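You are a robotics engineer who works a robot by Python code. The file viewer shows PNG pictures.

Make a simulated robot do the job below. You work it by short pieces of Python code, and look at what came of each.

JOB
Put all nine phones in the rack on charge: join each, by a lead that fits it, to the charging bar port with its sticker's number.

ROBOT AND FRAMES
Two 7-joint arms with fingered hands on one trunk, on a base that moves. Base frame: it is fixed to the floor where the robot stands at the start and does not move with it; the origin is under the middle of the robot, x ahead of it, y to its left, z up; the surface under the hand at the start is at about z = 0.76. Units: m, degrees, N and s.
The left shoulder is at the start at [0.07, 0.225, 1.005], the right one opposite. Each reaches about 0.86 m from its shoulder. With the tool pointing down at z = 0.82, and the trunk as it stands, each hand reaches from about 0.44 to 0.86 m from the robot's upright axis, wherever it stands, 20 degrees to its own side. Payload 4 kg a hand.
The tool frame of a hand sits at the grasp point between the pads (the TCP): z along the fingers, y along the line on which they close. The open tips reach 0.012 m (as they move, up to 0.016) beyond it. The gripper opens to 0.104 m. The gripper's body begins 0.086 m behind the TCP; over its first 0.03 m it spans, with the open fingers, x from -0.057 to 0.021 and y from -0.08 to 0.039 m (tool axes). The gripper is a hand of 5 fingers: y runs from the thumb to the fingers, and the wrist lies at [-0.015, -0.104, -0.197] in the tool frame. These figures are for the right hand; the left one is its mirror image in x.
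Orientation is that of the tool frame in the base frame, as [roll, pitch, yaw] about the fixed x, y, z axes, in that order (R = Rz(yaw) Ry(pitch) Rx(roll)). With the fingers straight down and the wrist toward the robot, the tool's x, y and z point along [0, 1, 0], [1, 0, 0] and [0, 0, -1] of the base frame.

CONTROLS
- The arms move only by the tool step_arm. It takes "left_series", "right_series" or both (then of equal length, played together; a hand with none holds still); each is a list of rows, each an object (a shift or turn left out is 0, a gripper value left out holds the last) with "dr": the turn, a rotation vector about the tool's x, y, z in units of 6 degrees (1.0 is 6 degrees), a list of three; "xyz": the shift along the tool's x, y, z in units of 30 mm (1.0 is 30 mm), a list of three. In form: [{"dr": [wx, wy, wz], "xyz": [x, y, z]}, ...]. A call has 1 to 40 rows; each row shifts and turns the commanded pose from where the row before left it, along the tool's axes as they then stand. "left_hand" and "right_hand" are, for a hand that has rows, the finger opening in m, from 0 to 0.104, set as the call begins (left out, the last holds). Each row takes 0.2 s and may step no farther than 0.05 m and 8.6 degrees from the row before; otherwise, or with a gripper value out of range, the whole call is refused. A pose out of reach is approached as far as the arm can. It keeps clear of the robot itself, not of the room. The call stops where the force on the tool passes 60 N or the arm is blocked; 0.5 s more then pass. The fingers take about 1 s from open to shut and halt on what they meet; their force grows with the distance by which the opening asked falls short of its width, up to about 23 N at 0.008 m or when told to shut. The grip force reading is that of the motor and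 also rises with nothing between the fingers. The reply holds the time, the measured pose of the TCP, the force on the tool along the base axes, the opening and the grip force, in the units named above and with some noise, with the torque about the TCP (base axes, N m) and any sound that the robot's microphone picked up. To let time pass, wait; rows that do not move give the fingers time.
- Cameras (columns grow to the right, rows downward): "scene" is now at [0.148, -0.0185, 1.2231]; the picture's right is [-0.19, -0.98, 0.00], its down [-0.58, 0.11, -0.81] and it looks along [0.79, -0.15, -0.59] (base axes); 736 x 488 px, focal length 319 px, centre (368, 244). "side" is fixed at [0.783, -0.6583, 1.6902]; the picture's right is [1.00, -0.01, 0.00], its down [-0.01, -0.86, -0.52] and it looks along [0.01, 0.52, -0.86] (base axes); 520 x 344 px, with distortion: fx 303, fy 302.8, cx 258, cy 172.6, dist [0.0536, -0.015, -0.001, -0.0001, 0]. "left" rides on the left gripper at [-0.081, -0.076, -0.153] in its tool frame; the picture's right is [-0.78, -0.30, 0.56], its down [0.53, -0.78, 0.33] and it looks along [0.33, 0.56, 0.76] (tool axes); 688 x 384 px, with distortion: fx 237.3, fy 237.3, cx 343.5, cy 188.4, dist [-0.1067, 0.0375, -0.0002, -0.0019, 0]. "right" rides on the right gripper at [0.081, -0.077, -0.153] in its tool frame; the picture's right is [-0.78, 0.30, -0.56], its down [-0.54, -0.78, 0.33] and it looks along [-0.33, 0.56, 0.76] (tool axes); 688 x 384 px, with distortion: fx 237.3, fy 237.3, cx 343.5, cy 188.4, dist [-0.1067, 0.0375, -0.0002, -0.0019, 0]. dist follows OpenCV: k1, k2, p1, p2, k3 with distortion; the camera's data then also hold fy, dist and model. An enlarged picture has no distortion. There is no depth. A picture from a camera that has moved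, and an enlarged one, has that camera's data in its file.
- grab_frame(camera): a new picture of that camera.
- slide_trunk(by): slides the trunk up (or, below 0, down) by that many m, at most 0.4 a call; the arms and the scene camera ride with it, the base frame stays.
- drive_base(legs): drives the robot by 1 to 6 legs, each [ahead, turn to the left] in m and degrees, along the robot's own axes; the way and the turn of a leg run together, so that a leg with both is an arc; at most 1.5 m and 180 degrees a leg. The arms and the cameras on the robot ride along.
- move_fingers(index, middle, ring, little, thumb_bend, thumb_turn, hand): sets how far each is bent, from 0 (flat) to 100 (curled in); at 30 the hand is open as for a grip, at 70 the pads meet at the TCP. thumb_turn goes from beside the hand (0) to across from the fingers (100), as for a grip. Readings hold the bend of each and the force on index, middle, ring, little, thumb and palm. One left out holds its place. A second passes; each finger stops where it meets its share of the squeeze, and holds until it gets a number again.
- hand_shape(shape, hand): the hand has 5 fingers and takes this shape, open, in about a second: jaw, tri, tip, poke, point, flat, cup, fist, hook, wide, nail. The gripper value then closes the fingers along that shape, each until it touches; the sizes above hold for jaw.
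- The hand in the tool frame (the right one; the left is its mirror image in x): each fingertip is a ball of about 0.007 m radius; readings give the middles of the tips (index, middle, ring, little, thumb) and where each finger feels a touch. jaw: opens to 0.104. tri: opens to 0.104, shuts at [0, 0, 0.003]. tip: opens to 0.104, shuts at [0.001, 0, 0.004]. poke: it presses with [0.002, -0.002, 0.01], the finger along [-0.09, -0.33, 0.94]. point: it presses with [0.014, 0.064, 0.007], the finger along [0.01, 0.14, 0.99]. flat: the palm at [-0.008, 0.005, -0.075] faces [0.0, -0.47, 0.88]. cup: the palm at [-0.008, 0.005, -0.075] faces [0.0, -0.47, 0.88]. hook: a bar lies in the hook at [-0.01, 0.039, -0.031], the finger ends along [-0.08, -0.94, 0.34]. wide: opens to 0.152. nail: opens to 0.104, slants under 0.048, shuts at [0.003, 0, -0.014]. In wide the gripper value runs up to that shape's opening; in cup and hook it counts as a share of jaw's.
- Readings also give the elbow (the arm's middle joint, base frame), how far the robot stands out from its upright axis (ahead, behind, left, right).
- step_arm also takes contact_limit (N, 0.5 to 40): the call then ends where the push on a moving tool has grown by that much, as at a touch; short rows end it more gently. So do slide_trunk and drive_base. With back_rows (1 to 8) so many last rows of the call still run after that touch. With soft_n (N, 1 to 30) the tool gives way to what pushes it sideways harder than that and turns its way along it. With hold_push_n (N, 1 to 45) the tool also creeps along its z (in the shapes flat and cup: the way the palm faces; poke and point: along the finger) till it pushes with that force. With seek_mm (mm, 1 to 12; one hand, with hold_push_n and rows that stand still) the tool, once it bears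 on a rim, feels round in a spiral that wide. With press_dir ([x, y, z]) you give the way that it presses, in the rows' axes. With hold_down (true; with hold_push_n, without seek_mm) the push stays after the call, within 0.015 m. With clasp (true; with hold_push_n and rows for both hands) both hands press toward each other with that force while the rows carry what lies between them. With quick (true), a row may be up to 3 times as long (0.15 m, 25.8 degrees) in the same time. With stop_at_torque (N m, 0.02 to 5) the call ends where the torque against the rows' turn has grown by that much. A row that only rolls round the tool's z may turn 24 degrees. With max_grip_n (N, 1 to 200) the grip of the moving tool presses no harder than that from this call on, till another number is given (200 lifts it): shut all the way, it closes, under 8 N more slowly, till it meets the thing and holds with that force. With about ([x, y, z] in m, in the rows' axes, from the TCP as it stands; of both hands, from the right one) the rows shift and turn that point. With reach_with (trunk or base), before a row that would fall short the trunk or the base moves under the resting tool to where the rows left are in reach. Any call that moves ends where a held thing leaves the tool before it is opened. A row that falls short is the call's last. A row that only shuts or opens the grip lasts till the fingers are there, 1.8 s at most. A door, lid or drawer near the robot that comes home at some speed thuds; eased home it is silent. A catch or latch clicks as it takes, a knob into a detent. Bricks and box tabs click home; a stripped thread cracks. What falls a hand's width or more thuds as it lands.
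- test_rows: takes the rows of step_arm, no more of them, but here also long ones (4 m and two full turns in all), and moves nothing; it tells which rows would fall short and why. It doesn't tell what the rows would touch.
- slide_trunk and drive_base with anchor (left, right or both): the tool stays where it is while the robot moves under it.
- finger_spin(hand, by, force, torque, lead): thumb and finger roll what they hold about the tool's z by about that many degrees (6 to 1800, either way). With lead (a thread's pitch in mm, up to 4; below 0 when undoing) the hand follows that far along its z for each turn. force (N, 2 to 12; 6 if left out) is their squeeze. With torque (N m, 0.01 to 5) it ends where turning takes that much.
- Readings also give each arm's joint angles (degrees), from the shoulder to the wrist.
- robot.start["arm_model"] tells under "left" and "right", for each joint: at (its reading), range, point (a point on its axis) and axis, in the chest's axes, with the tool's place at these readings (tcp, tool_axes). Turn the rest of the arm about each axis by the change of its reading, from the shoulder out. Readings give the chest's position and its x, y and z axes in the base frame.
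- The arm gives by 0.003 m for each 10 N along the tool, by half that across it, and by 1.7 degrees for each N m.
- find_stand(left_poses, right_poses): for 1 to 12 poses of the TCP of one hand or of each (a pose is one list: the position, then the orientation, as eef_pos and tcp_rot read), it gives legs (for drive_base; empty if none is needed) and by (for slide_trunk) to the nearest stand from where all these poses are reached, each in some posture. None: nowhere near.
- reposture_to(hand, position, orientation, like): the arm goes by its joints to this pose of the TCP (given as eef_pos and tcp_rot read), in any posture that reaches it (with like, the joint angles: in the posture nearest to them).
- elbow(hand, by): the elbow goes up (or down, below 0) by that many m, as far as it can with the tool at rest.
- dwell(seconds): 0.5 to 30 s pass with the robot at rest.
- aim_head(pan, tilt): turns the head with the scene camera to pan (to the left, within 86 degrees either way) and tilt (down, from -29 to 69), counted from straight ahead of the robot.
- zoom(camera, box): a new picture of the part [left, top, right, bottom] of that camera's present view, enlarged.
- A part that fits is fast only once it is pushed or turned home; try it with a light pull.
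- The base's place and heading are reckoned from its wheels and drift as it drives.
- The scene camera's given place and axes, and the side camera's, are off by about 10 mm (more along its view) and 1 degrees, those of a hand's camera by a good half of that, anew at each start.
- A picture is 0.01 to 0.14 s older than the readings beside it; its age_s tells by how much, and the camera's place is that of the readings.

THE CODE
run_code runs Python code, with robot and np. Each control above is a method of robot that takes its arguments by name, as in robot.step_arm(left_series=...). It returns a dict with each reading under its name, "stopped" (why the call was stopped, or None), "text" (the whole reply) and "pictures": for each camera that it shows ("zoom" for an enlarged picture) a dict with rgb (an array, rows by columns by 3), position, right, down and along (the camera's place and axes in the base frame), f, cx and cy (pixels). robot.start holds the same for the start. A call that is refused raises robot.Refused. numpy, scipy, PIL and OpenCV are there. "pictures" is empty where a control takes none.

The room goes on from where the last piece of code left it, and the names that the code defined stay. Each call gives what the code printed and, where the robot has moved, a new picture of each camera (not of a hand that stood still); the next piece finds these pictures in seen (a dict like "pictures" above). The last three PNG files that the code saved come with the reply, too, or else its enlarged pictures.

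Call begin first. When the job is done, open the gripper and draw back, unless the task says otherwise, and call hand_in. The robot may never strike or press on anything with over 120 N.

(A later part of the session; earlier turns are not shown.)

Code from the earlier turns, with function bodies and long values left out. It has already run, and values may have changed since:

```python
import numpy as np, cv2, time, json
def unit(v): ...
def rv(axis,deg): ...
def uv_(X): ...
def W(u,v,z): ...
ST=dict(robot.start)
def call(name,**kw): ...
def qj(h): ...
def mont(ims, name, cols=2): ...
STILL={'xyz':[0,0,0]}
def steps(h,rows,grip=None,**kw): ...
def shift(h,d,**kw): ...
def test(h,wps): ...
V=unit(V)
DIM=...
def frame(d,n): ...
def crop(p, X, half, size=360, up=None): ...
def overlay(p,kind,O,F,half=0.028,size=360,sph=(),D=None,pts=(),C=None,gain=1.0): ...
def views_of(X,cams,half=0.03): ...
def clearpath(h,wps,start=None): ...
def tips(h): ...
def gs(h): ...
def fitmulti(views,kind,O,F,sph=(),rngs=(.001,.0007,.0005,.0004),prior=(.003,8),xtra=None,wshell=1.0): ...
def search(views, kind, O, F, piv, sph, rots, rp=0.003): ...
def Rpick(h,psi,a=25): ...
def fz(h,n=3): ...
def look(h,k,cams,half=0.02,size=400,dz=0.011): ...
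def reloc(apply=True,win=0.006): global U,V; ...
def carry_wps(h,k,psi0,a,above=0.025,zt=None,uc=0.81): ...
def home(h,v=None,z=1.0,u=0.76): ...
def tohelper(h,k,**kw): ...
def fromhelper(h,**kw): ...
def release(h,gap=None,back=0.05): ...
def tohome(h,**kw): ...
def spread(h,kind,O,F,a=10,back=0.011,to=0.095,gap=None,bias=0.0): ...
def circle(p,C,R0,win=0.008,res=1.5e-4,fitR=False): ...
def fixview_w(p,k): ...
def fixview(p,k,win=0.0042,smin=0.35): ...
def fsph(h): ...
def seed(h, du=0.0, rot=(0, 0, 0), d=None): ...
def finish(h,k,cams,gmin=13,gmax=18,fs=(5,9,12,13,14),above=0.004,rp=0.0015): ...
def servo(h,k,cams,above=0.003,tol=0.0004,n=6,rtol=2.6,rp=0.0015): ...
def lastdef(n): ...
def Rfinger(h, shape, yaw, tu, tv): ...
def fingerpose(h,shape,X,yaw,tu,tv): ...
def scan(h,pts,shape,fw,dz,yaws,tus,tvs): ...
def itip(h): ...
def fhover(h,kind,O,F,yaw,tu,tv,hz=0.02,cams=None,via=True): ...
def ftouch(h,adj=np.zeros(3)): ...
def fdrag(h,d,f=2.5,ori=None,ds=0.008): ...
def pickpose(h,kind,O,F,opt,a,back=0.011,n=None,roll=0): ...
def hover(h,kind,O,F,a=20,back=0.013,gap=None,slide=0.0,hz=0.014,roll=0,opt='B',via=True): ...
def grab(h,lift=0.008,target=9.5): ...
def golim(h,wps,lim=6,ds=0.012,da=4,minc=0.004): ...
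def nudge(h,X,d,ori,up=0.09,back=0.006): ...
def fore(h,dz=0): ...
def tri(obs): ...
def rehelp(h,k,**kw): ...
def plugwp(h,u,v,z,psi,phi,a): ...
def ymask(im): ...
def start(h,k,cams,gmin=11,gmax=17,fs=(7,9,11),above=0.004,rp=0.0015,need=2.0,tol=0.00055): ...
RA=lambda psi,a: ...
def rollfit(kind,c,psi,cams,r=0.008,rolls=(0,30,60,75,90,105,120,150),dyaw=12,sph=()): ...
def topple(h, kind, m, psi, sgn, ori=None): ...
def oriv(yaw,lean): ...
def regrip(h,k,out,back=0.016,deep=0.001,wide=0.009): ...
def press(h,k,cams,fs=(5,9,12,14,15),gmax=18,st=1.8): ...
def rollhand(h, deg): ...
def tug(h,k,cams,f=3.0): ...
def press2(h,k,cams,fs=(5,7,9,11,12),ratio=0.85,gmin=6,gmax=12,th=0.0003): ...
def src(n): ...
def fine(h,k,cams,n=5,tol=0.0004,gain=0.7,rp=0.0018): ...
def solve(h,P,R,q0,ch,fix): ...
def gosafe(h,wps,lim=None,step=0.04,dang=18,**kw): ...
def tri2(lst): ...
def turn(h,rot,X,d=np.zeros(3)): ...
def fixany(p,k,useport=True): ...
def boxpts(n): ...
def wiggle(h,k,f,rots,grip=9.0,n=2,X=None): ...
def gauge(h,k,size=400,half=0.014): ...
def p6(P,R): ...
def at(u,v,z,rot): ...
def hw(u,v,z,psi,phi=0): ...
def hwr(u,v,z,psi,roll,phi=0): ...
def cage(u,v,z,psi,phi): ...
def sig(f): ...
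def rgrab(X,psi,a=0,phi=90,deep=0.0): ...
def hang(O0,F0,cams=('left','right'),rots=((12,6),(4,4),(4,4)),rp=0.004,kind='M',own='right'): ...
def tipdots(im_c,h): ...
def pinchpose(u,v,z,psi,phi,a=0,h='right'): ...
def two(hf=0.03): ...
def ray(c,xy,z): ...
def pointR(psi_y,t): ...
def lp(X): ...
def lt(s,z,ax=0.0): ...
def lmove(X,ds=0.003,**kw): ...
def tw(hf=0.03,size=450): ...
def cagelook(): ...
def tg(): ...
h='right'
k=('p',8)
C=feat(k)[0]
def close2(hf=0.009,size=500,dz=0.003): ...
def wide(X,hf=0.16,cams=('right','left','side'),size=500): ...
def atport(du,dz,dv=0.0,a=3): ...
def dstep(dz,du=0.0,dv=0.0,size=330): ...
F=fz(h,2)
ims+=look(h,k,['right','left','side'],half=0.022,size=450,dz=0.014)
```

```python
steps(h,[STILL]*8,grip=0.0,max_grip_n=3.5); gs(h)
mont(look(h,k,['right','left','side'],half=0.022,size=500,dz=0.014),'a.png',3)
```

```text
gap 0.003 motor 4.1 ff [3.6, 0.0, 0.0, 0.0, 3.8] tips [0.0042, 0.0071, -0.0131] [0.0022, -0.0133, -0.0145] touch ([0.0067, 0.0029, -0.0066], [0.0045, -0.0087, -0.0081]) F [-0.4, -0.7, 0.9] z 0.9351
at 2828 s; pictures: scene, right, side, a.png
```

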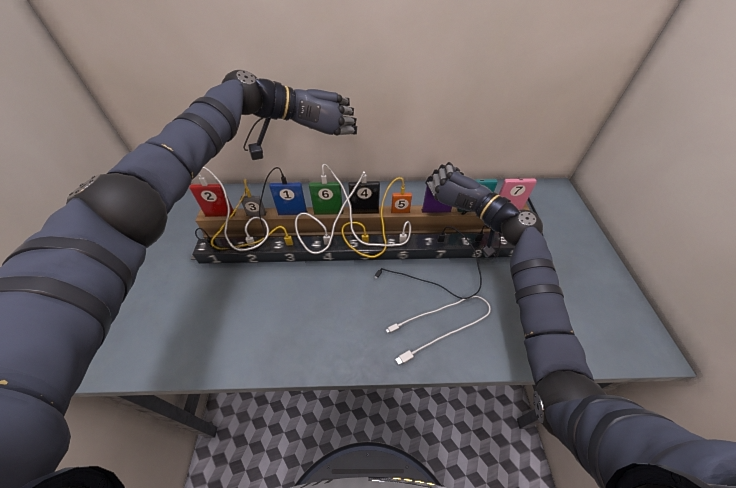

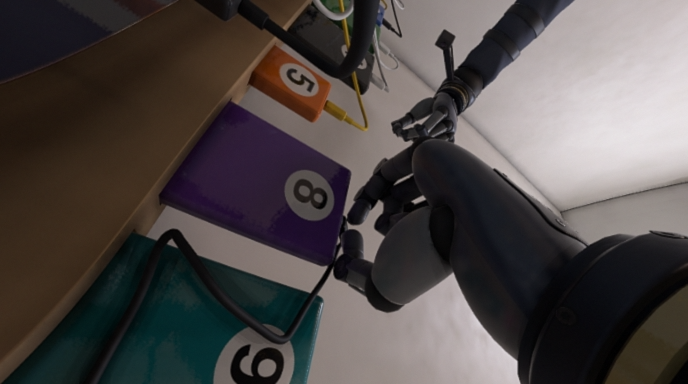

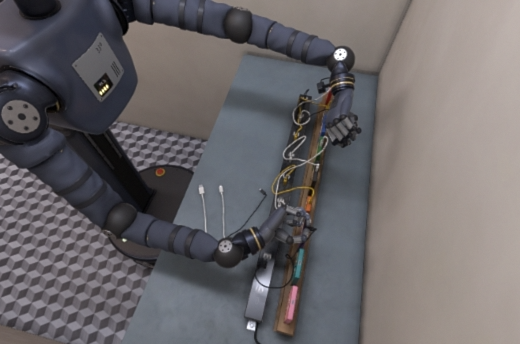

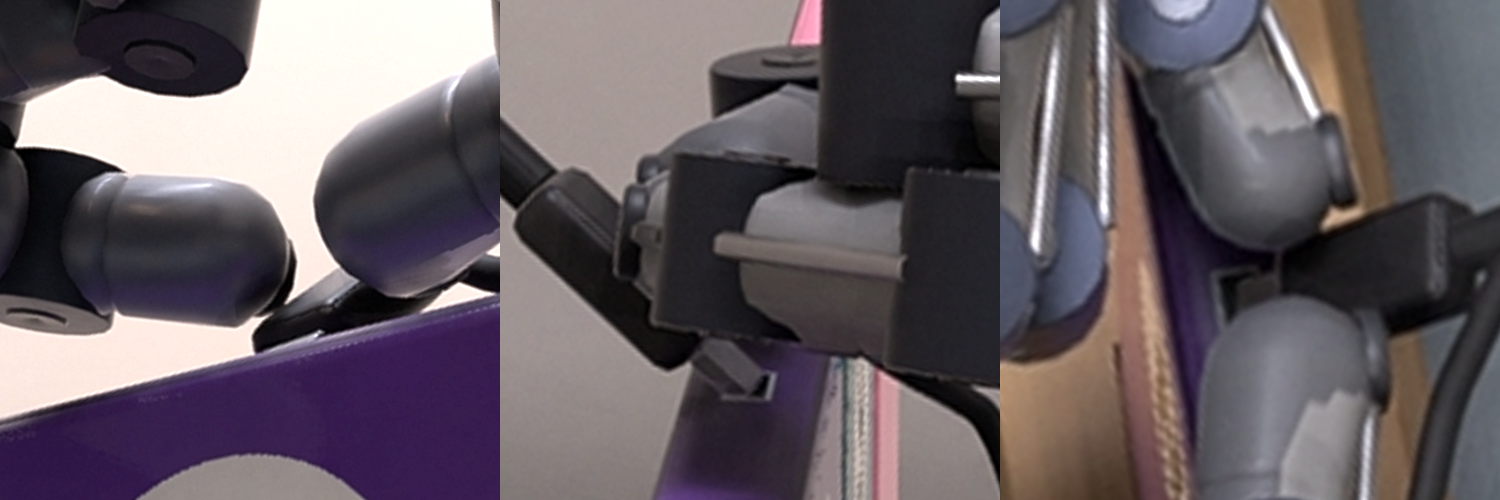

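```python
ims=[]
for du,dz in ((-0.0033,0.0023),(-0.0039,0.0015),(-0.0035,0.0004)):
    r=shift(h,W(du,0,dz),ds=0.0007); gs(h); ims.append(look(h,k,['right','left','side'],half=0.022,size=370,dz=0.014))
    if r['stopped']: break
mont([x[i] for i in range(3) for x in ims],'a.png',len(ims))
```

```text
gap 0.0036 motor 3.5 ff [3.8, 0.0, 0.1, 0.0, 2.9] tips [0.0042, 0.0071, -0.0131] [0.0022, -0.0125, -0.0152] touch ([0.0072, 0.0034, -0.0055], [0.0043, -0.008, -0.0072]) F [0.6, 1.6, 1.0] z 0.9382
STOPPED: stopped in row 4 (right hand): the held thing left the tool; the commanded pose is now the measured one
gap 0.0 motor 4.1 ff [0.1, 0.0, 0.0, 0.0, 0.0] tips [0.0036, 0.0033, -0.015] [0.0028, -0.0083, -0.0165] touch None F [0.0, -0.7, 0.0] z 0.939
at 2831 s; pictures: scene, right, side, a.png
```

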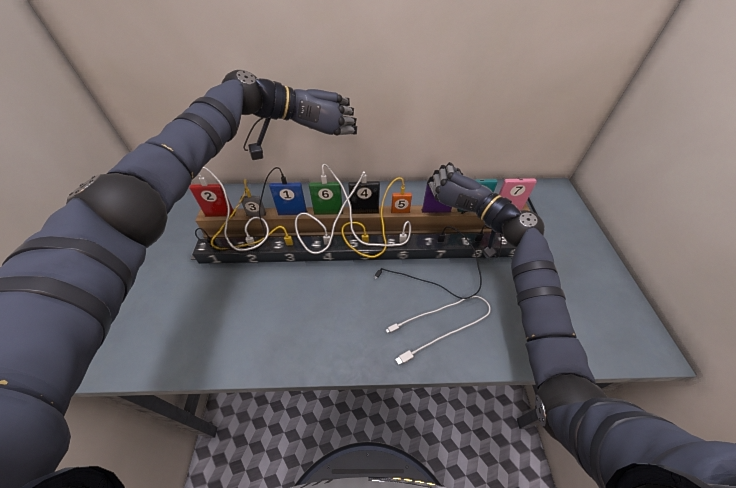

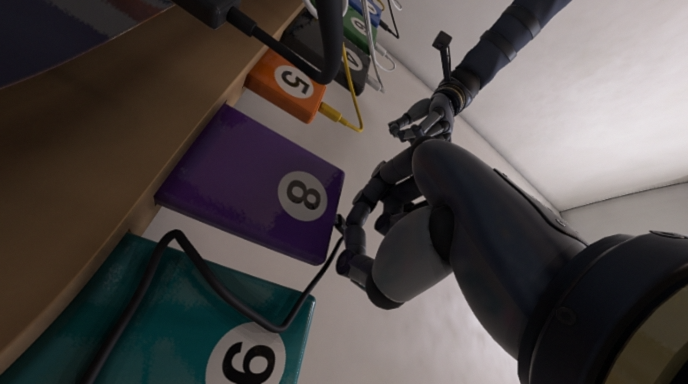

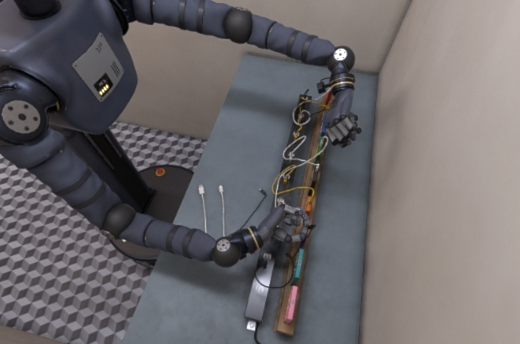

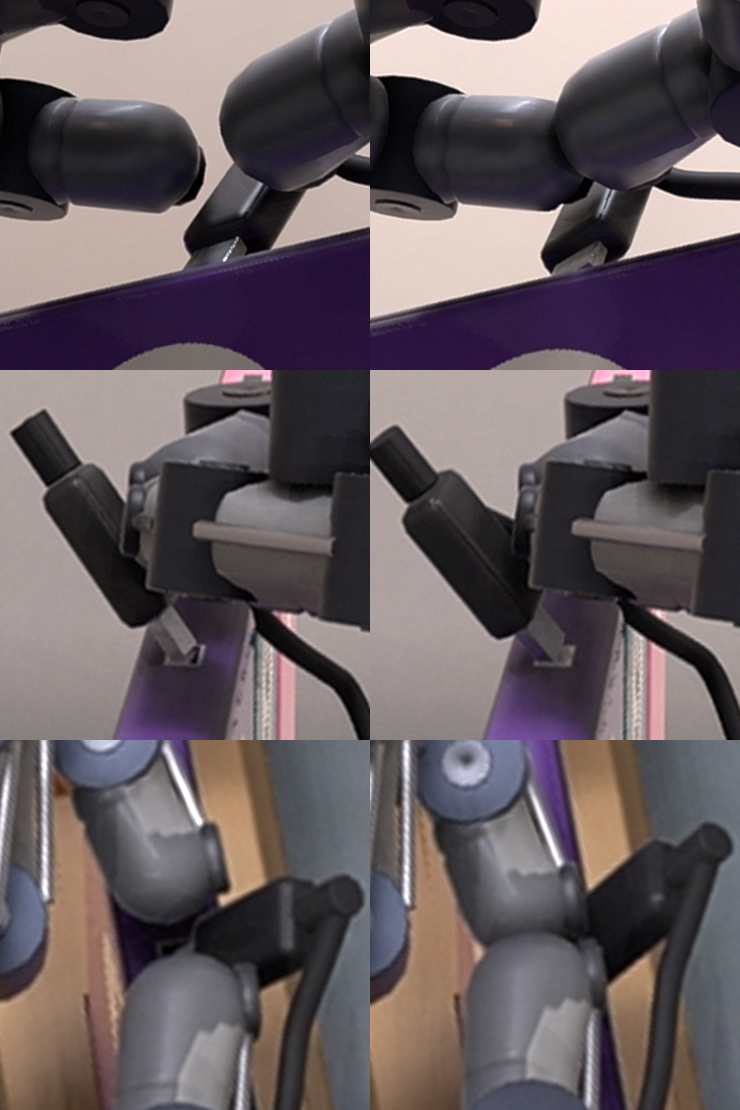

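```python
shift(h,W(-0.015,0,0.003),ds=0.004); shift(h,W(-0.03,0,0.05),ds=0.01)
ims=look(h,k,['left','side'],half=0.022,size=400,dz=0.014)
RD=Rpick('right',90,0)
wps=[pinchpose(0.90,-0.14,1.0,140,45),pinchpose(0.93,-0.14,1.01,95,5)]
print(test(h,wps)[:200],clearpath(h,wps))
gosafe(h,wps)
call('hand_shape',shape='tip',hand=h); steps(h,[STILL]*5,grip=0.022); print(ST['right_fingertips'])
def toppose(X,R):
    t=np.array(ST['right_fingertips'])[[0,4]].mean(0); return np.array(X)-R@t,R
for tl in (0,10,20):
    R=rv(V,tl)@RD; wp=[toppose(C+W(0.014,0,0.06),R),toppose(C+W(0.012,0,0.02),R),toppose(C+W(0,0,0.012),R)]
    print(tl,test(h,wp)[:150].split('\n')[0],clearpath(h,wp))
mont(ims+look(h,k,['right','left'],half=0.022,size=400,dz=0.014),'a.png',4)
```

```text
every row is in reach
right fingertips at the last pose, as now bent (base frame): [[0.87, -0.361, 1.01], [0.862, -0.369, 1.05], [0.857, -0.385, 1.058], [0.854, -0.395, 1.065], [0.858, -0.361, 1.011]] (0.0896, 'pip_i', 'ph8')
wp [ 0.9073 -0.1468  0.9903] elbow [ 0.5293 -0.2429  0.9373] [ 32.  13. -17. 109.  11. -81. -44.] (0.1032, 'pip_i', 'ph8')
wp [ 0.9297 -0.1453  0.9962] elbow [ 0.6032 -0.2383  0.9986] [ 49.  12. -18.  90.  15. -97.  11.] (0.1018, 'pip_m', 'ph8')
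[[-0.0003, 0.018, 0.0036], [-0.0088, -0.0039, -0.0473], [-0.0251, -0.0074, -0.0551], [-0.036, -0.0072, -0.0619], [0.0002, -0.0192, 0.0027]]
0 every row is in reach (0.0382, 'dip_m', 'ph8')
10 every row is in reach (0.0372, 'dip_m', 'ph8')
20 every row is in reach (0.0358, 'dip_m', 'ph8')
at 2848 s; pictures: scene, right, side, a.png
```

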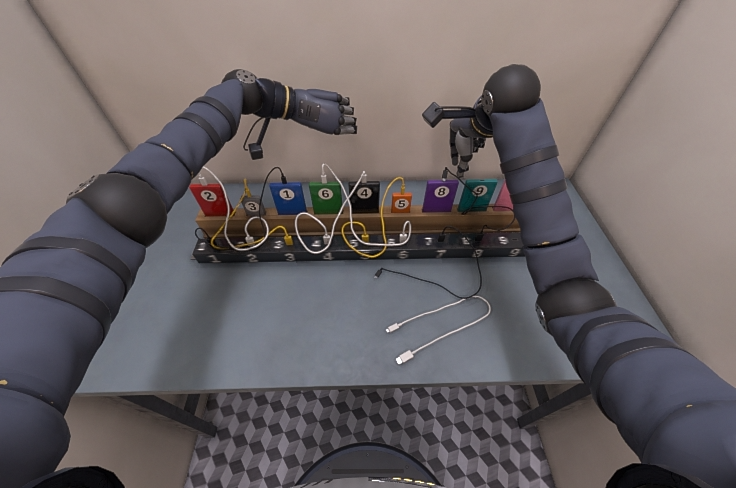

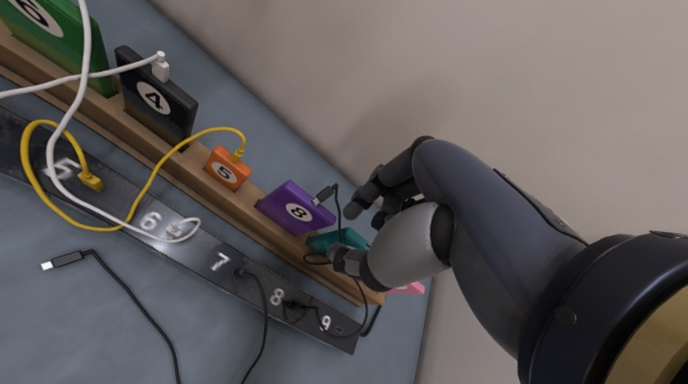

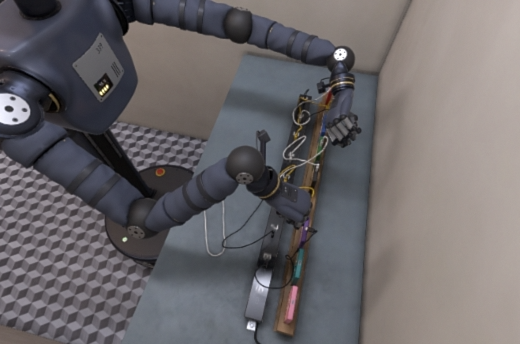

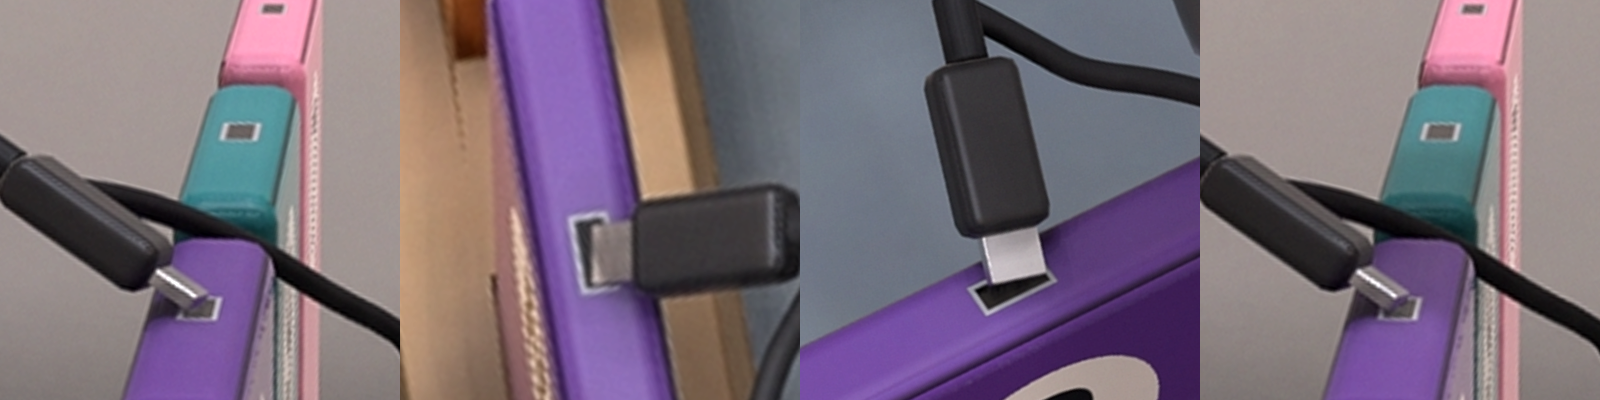

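```python
def fitport(O0,F0,cams=('right','left','side'),rots=((16,8),(8,4),(12,6)),rp=0.003,kind='M',half=0.03):
    vs=[fixany(p,k,False) if p['cam']!='side' else p for p in views_of(O0-F0[:,0]*0.008,cams,half)]
    sph=fsph(h)
    O1,F1=search(vs,kind,O0,F0,O0+F0[:,0]*0.006,sph,rots,rp)
    O1,F1,vv,q,S=fitmulti(vs,kind,O1,F1,sph)
    print(q,np.round(S*1000,1).tolist(),'tip',np.round(uv_(O1+F1[:,0]*DIM[kind]['ls']-C)*1000,1),'e',np.round(uv_(-F1[:,0]),2),'wide',np.round(uv_(F1[:,1]),2),'n',np.round(uv_(F1[:,2]),2))
    return O1,F1,vv
e0=unit(W(0.76,-0.25,0.58)); F0=frame(-e0,W(-0.62,0,0.79))
Op,Fp,vv=fitport(C+e0*0.007,F0)
mont([overlay(p,'M',Op,Fp,0.028,500,gain=1.5) for p in vv],'a.png',3)
```

```text
[(147, 0.86), (165, 0.72), (144, 0.51)] [[0.2, 0.2], [0.0, 0.0], [-2.1, -0.4]] tip [-3.  -1.3  1.5] e [ 0.86 -0.22  0.46] wide [-0.06 -0.94 -0.34] n [-0.51 -0.26  0.82]
at 2848 s; pictures: a.png
```

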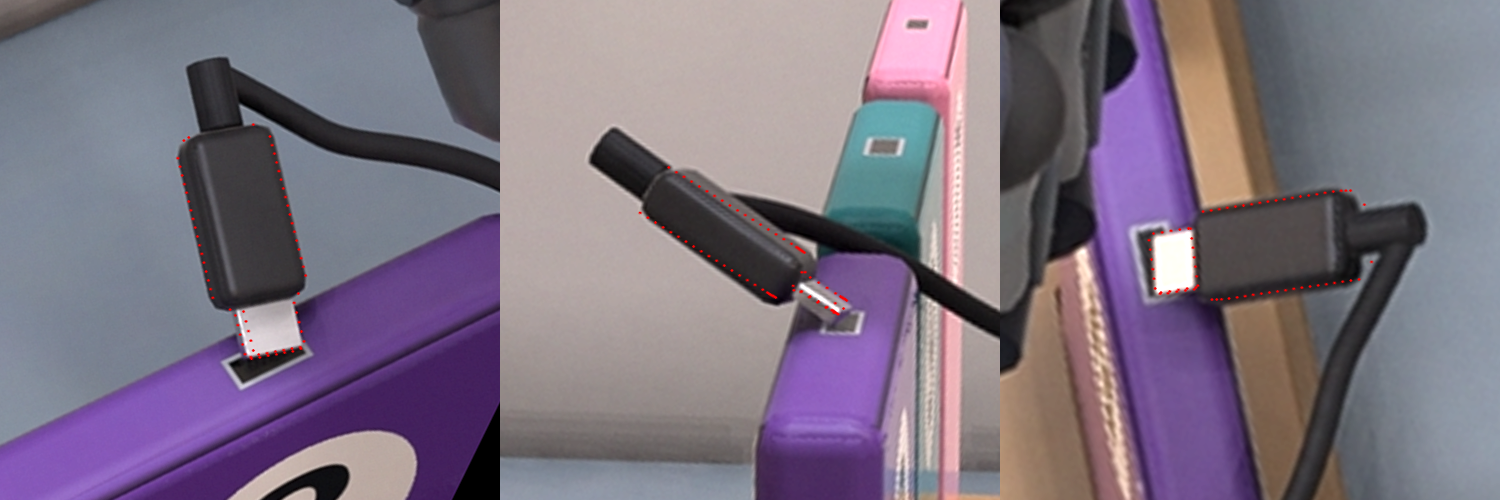

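```python
RT=rv(V,25)@RD
def idx(u,v,z,R):
    t=np.array(ST['right_fingertips'])[0]; return C+W(u,v,z)/1000-R@t,R
wp=[idx(20,-7,70,RT),idx(37,-7,35,RT)]
print(test(h,wp+[idx(37,-7,3,RT)])[:300],clearpath(h,wp+[idx(37,-7,3,RT)]))
gosafe(h,wp,ds=0.01)
def v3(size=450,hf=0.03,dz=0.012,du=0.012):
    X=C+W(du,-0.003,dz); return [np.clip(crop(p,X,hf,size)['rgb']*1.5,0,255).astype(np.uint8) for p in views_of(X,['right','left','side'],hf*1.4)]
print(np.round(uv_(tips(h)[0]-C)*1000,1),np.round(uv_(tips(h)[4]-C)*1000,1))
mont(v3(500,0.035,0.02),'a.png',3)
```

```text
right hand would fall short: row 3, 4 (row 3: joint 4 at its end (1 is at the shoulder); short by 0.006 m and 0.0 degrees; no clear posture reaches the last pose from here; it does with the base 0.1 m ahead and 0.0 to the left; it does with the tool turned by [-4.0, -15.0, 0.0] degrees about the bas (0.043, 'dip_m', 'ph8')
NOT MOVED (0.0711, 'dip_m', 'ph8') right hand would fall short: row 3 (row 3: joint 4 at its end (1 is at the shoulder); short by 0.006 m and 0.0 degrees; no clear posture reaches the last pose from here; it does with the base 0.1 m ahead and 0.0 to the left; it does with the tool turned by [-4.0, -15.0, 0.0] degrees about the base axes; with reach_with the robot looks for a place from which the rows are in reach)
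right fingertips at the last pose, as now bent (base frame): [[0.948, -0.385, 0.951], [0.948, -0.394, 1.006], [0.944, -0.41, 1.015], [0.944, -0.421, 1.021], [0.916, -0.377, 0.967]]
Traceback (most recent call last):
  File "code415", line 6, in <module>
    gosafe(h,wp,ds=0.01)
    ~~~~~~^^^^^^^^^^^^^^
RuntimeError: path
at 2848 s; pictures: scene, side
```

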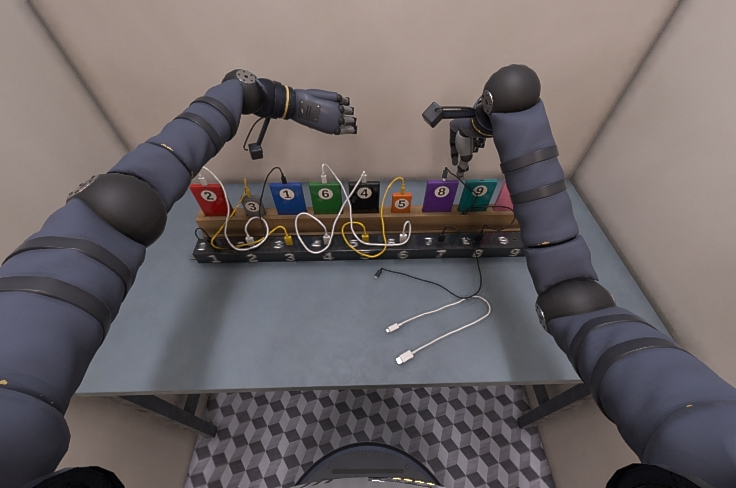

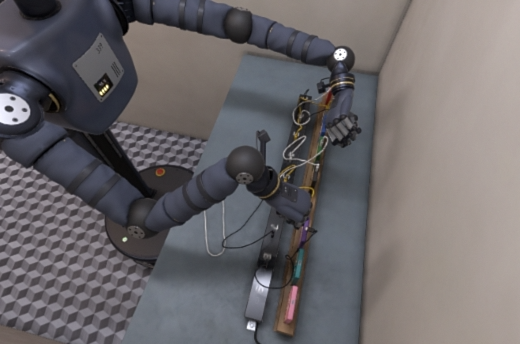

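```python
RT=rv(V,15)@RD
steps(h,[STILL]*3,grip=0.032); print(ST['right_fingertips'])
wp=[idx(25,-7,70,RT),idx(37,-7,35,RT)]
print(test(h,wp+[idx(37,-7,3,RT)])[:300],clearpath(h,wp+[idx(37,-7,3,RT)]))
gosafe(h,wp,ds=0.01)
def v3(size=450,hf=0.03,dz=0.012,du=0.012):
    X=C+W(du,-0.003,dz); return [np.clip(crop(p,X,hf,size)['rgb']*1.5,0,255).astype(np.uint8) for p in views_of(X,['right','left','side'],hf*1.4)]
print(np.round(uv_(tips(h)[0]-C)*1000,1),np.round(uv_(tips(h)[4]-C)*1000,1))
mont(v3(500,0.035,0.02),'a.png',3)
```

```text
[[0.0, 0.0234, 0.0043], [-0.0088, -0.0039, -0.0473], [-0.0251, -0.0074, -0.0551], [-0.036, -0.0072, -0.0619], [-0.0006, -0.0241, 0.0031]]
every row is in reach
right fingertips at the last pose, as now bent (base frame): [[0.948, -0.385, 0.919], [0.933, -0.391, 0.976], [0.929, -0.406, 0.984], [0.927, -0.417, 0.991], [0.904, -0.374, 0.932]] (0.0385, 'dip_m', 'ph8')
wp [ 0.9793 -0.1422  0.9961] elbow [ 0.6513 -0.2226  1.0894] [ 67.  10. -25.  56.  24. -95.  14.] (0.0972, 'pip_m', 'ph8')
wp [ 0.9917 -0.1418  0.9617] elbow [ 0.6533 -0.2144  1.0854] [ 66.   8. -25.  50.  24. -89.  12.] (0.068, 'dip_m', 'ph8')
[36.7 -5.9 35.2] [-8.9 -6.6 48.5]
at 2852 s; pictures: scene, right, side, a.png
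```

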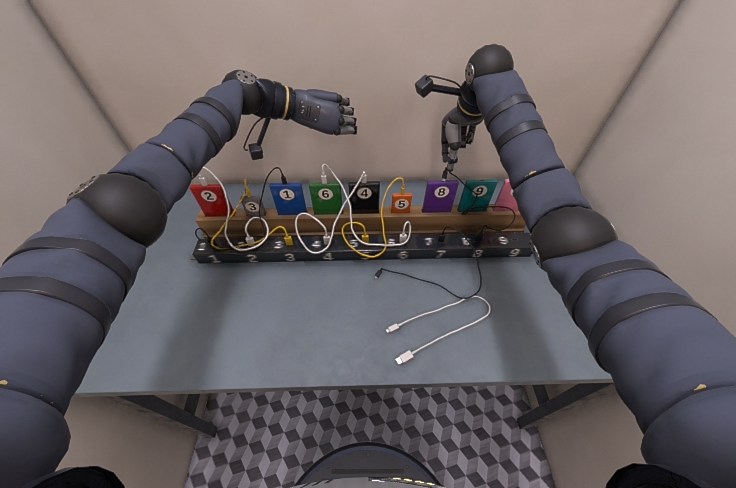

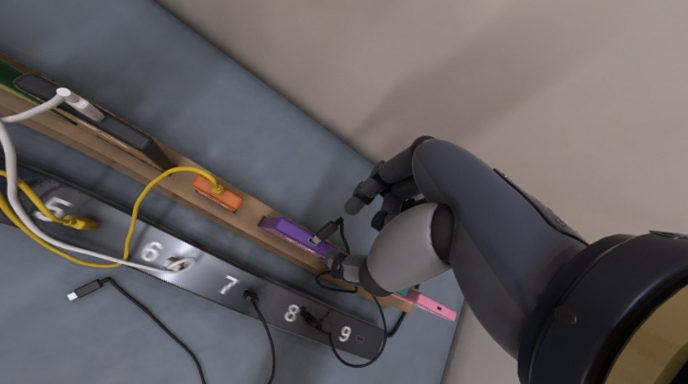

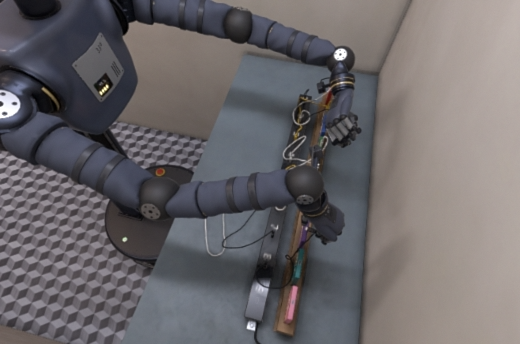

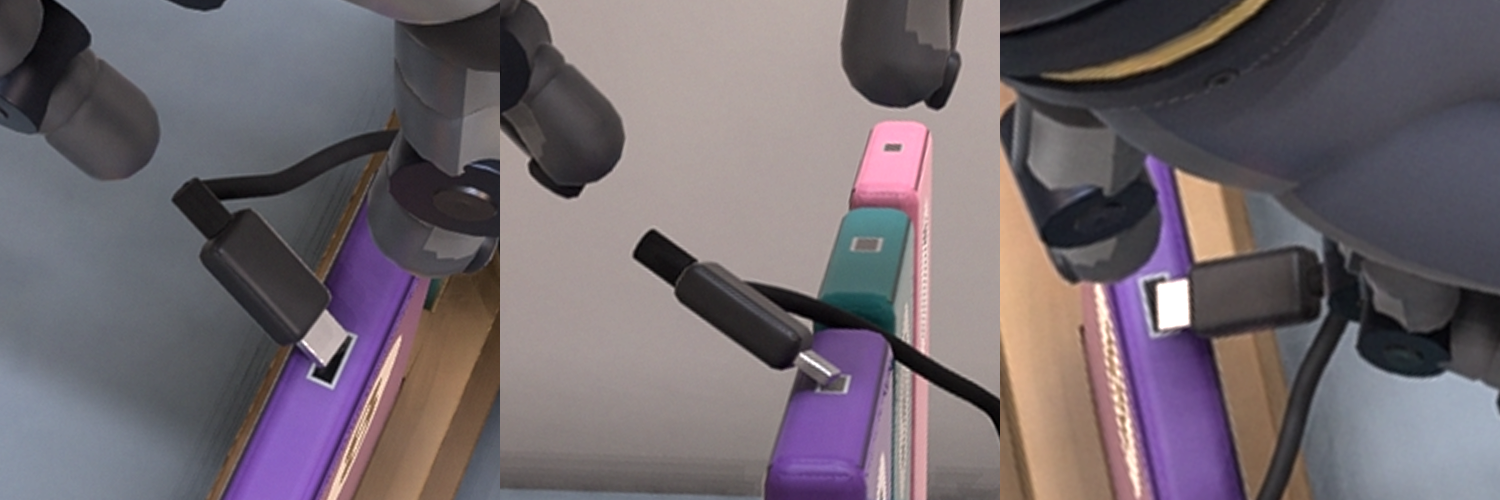

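```python
shift(h,W(0.002,0,-0.005),ds=0.003); shift(h,W(0,-0.0005,-0.026),ds=0.004); steps(h,[STILL])
ims=v3(450,0.035,0.015)
shift(h,W(-0.009,0,0.0),ds=0.0015); steps(h,[STILL])
ims+=v3(450,0.035,0.015)
print(np.round(uv_(tips(h)[0]-C)*1000,1),np.round(uv_(tips(h)[4]-C)*1000,1))
mont(ims,'a.png',3)
```

```text
[29.7 -7.7  4.9] [-15.9  -8.4  18.2]
at 2857 s; pictures: scene, right, side, a.png
```

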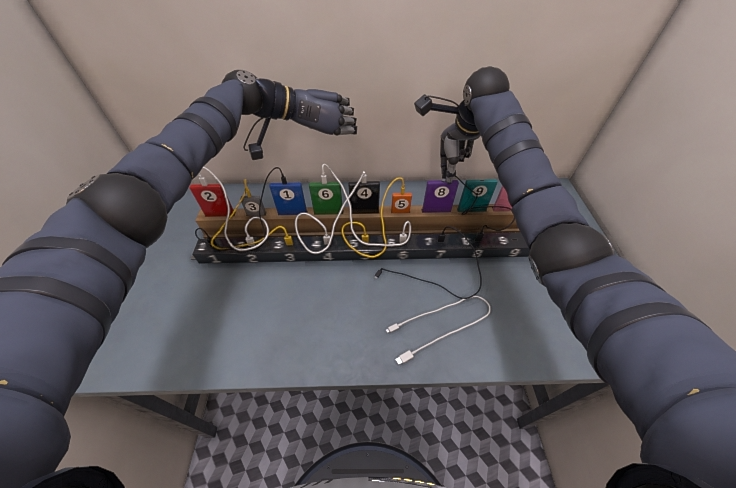

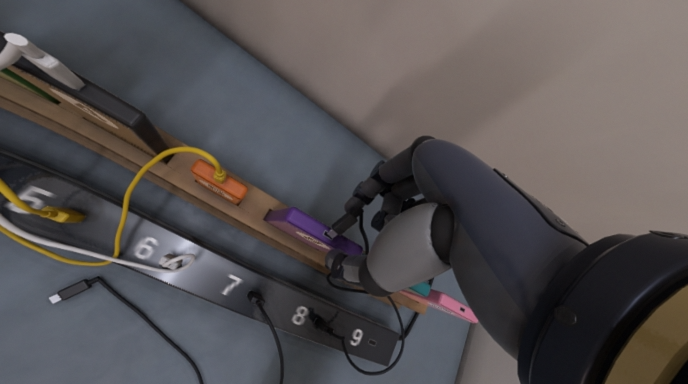

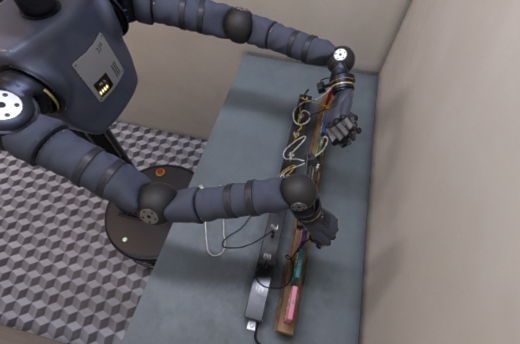

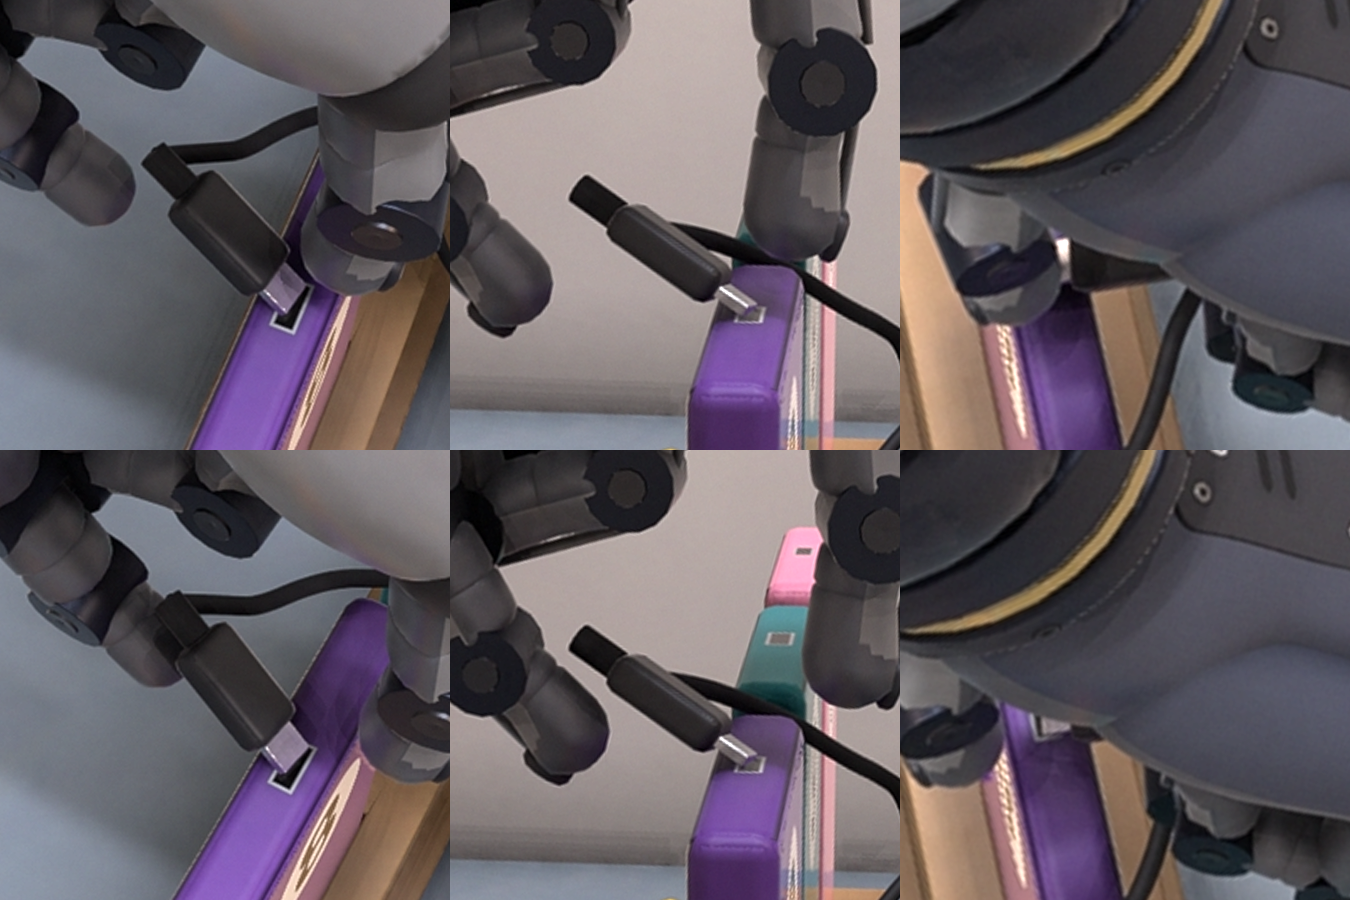

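```python
def ito(u,v,z,ds=0.0012):
    d=C+W(u,v,z)/1000-tips(h)[0]; r=shift(h,d,ds=ds); steps(h,[STILL]); print(np.round(uv_(tips(h)[0]-C)*1000,1),ST['right_finger forces'][0])
ims=[]
for p_ in ((23.5,-6.5,6),(20.5,-5,10),(17.5,-3.5,14.5)):
    ito(*p_); ims.append(v3(450,0.03,0.014,0.008)[:2])
mont([x[i] for i in range(2) for x in ims],'a.png',3)
```

```text
[24.3 -6.   4.4] 0.0
[21.  -5.9  9.7] 0.0
[15.7 -2.8 14. ] 0.0
at 2863 s; pictures: scene, right, side, a.png
```

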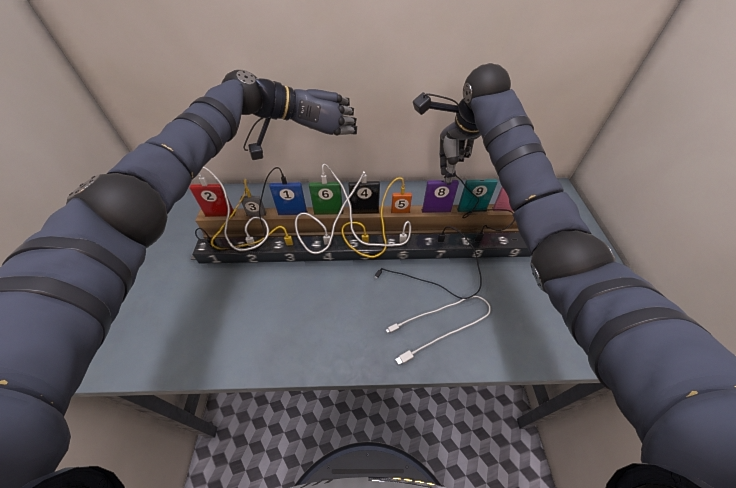

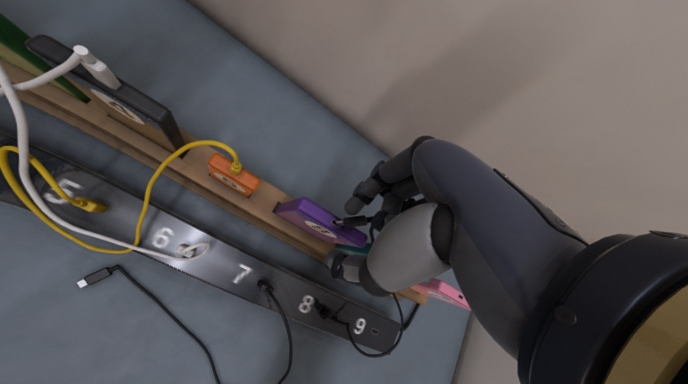

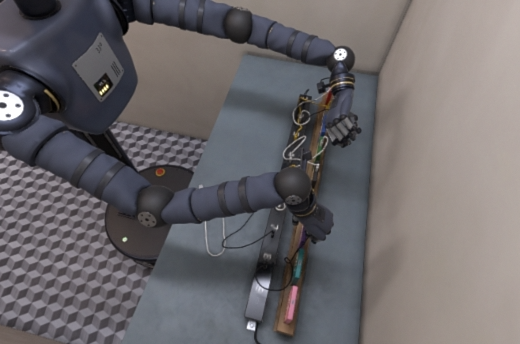

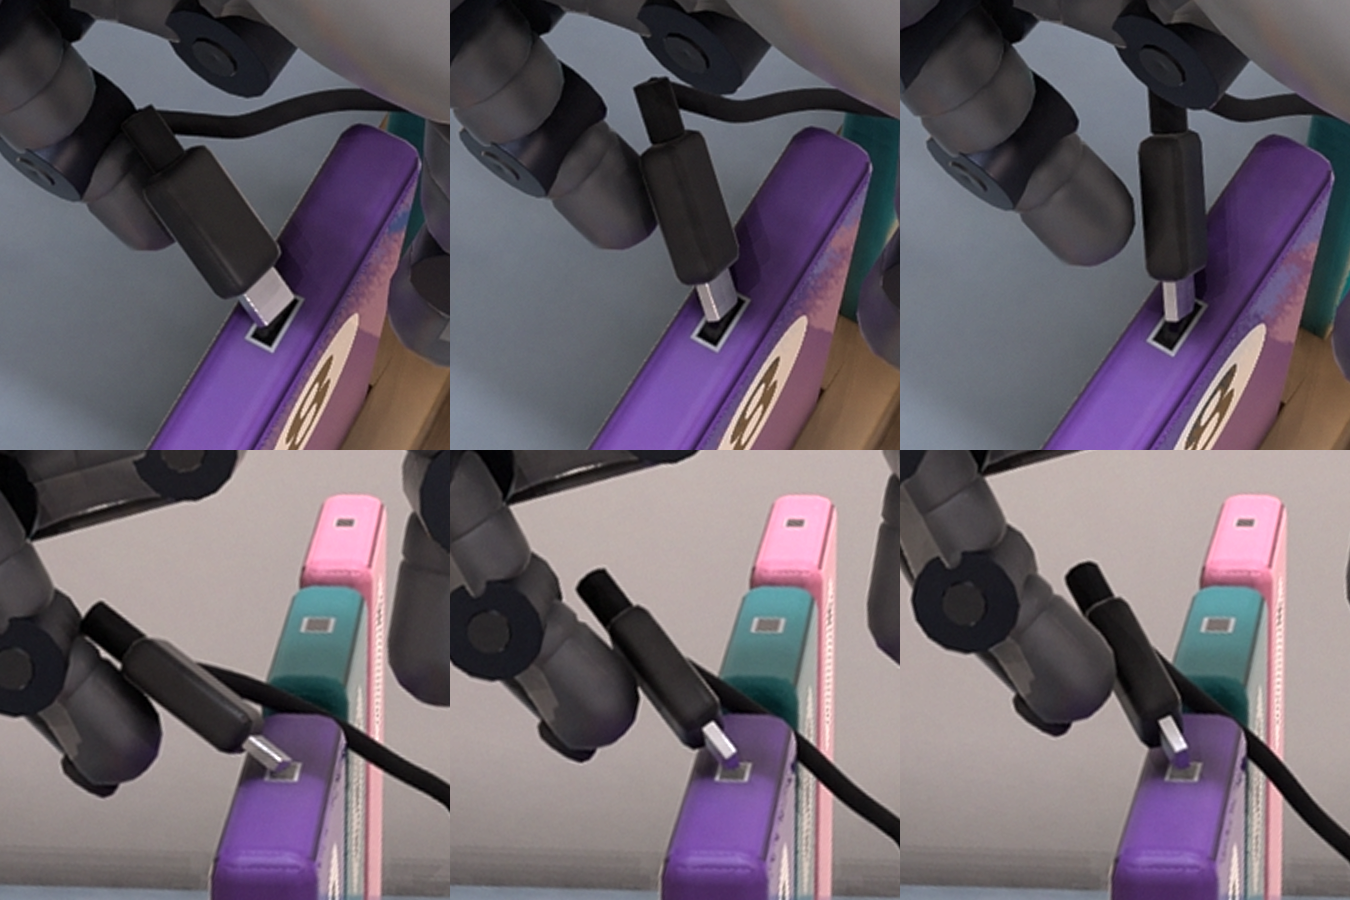

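```python
e0=unit(W(0.42,-0.5,0.76)); F0=frame(-e0,W(-0.88,0,0.48))
Op,Fp,vv=fitport(C+W(0,-0.002,0.002)+e0*0.006,F0,cams=('right','left'),rots=((16,8),(12,4),(12,4)))
t=tips(h)[[0,4]]; print(np.round((t-Op)@Fp*1000,1),np.round(uv_(Op-Fp[:,0]*0.0145-C)*1000,1))
mont([overlay(p,'M',Op,Fp,0.028,500,gain=1.5,pts=list(t)) for p in vv],'a.png',3)
```

```text
[(142, 0.9), (138, 0.51)] [[0.6, -0.4], [0.0, -0.0]] tip [-2.8  0.5  4.9] e [ 0.51 -0.67  0.54] wide [-0.06 -0.65 -0.76] n [-0.86 -0.35  0.37]
[[-10.5  -5.8 -11.4]
 [  5.  -12.8  33. ]] [  7.6 -13.3  15.9]
at 2863 s; pictures: a.png
```

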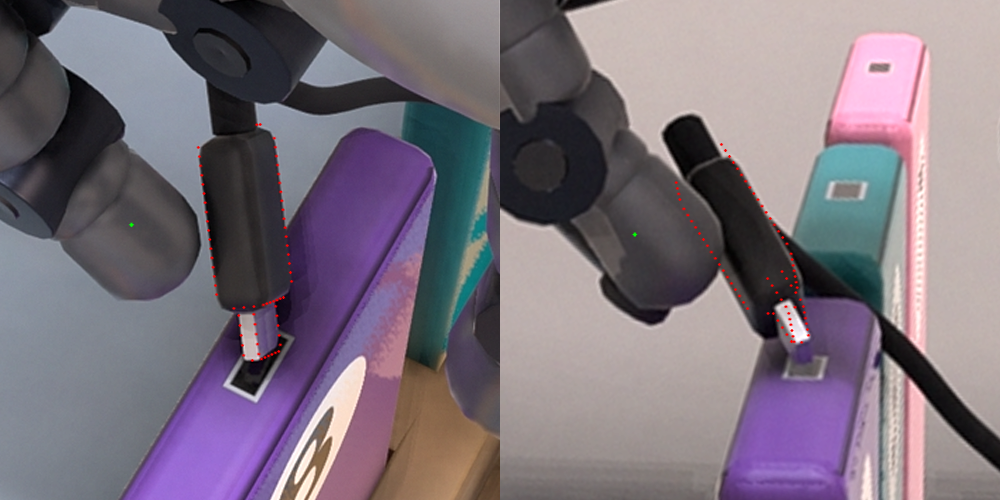

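```python
Xi=tips(h)[0]
turn(h,(18,0,5),Xi,d=C+W(0.0195,-0.011,0.0115)-Xi)
print(np.round(uv_(tips(h)[0]-C)*1000,1),np.round(uv_(tips(h)[4]-C)*1000,1),np.round(qj(h)))
ims=v3(500,0.03,0.014,0.008)[:2]
mont(ims,'a.png',3)
```

```text
[ 19.  -11.9  12.2] [-26.1 -20.4  24.4] [ 59.  13. -14.  52.  37. -87.   4.]
at 2867 s; pictures: scene, right, side, a.png
```

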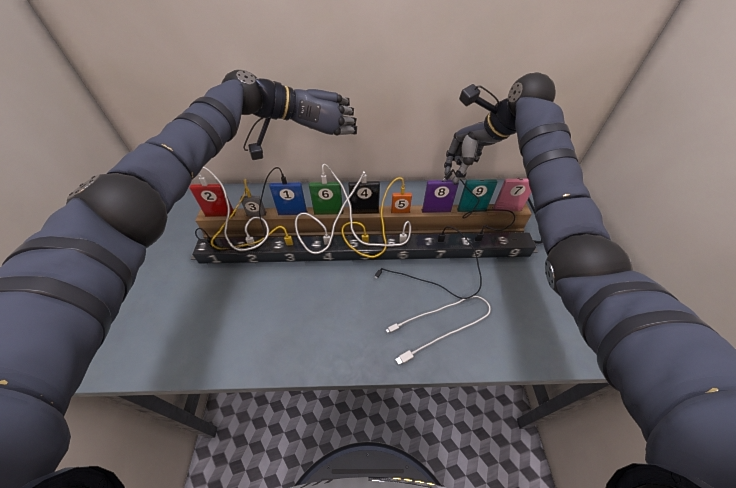

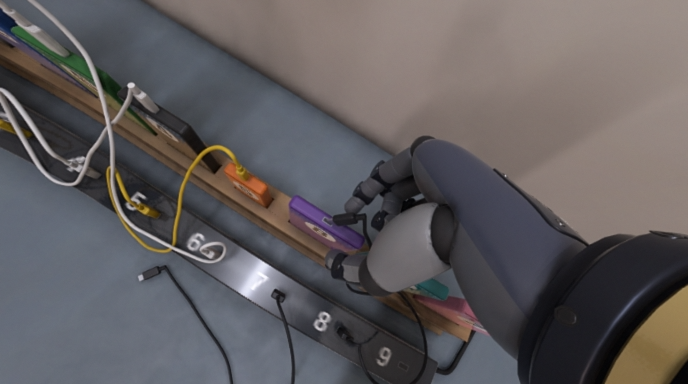

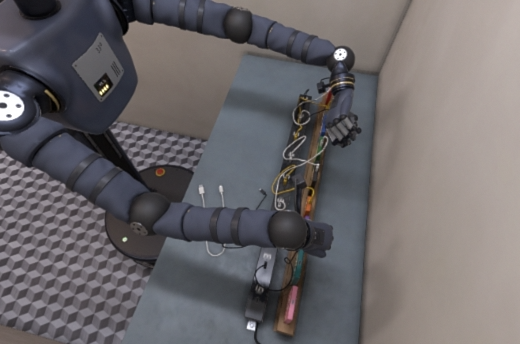

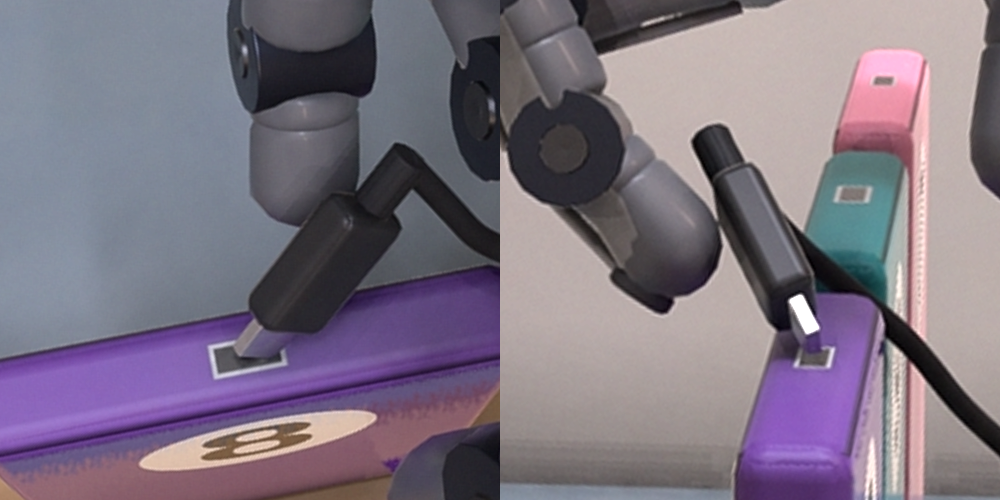

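```python
def pts3(prs):
    X=C+W(0.008,-0.003,0.014); cs=[crop(p,X,0.03,500) for p in views_of(X,['right','left'],0.042)]
    return [np.array(tri2([(cs[0],a),(cs[1],b)])) for a,b in prs]
top_,sh_,tip_,port_=pts3([((407,155),(208,132)),((283,315),(293,300)),((258,352),(312,342)),((248,360),(314,357))])
for n_,X in (('relief top',top_),('shoulder',sh_),('tip',tip_),('port',port_)): print(n_,np.round(uv_(X-C)*1000,1))
e0=unit(top_-tip_); F0=frame(-e0,W(-0.9,-0.1,0.35))
Op,Fp,vv=fitport(tip_+e0*0.006,F0,cams=('right','left'),rots=((24,8),(8,4),(8,4)))
t=tips(h)[[0,4]]; print(np.round((t-Op)@Fp*1000,1),np.round(uv_(Op-Fp[:,0]*0.0135-C)*1000,1))
mont([overlay(p,'M',Op,Fp,0.028,500,gain=1.5,pts=list(t)) for p in vv],'a.png',3)
```

```text
relief top [ 14.  -22.4  24.1]
shoulder [ 2.  -5.8  7. ]
tip [-0.8 -2.   2.8]
port [-1.2 -0.7  1.3]
[(141, 0.79), (162, 0.7)] [[0.7, -1.0], [0.0, -0.0]] tip [-1.6 -1.9  5.5] e [ 0.45 -0.6   0.66] wide [-0.12 -0.78 -0.62] n [-0.88 -0.2   0.42]
[[-13.8   1.2 -13.4]
 [ -6.4   5.5  33.4]] [  7.2 -13.5  18.4]
at 2867 s; pictures: a.png
```

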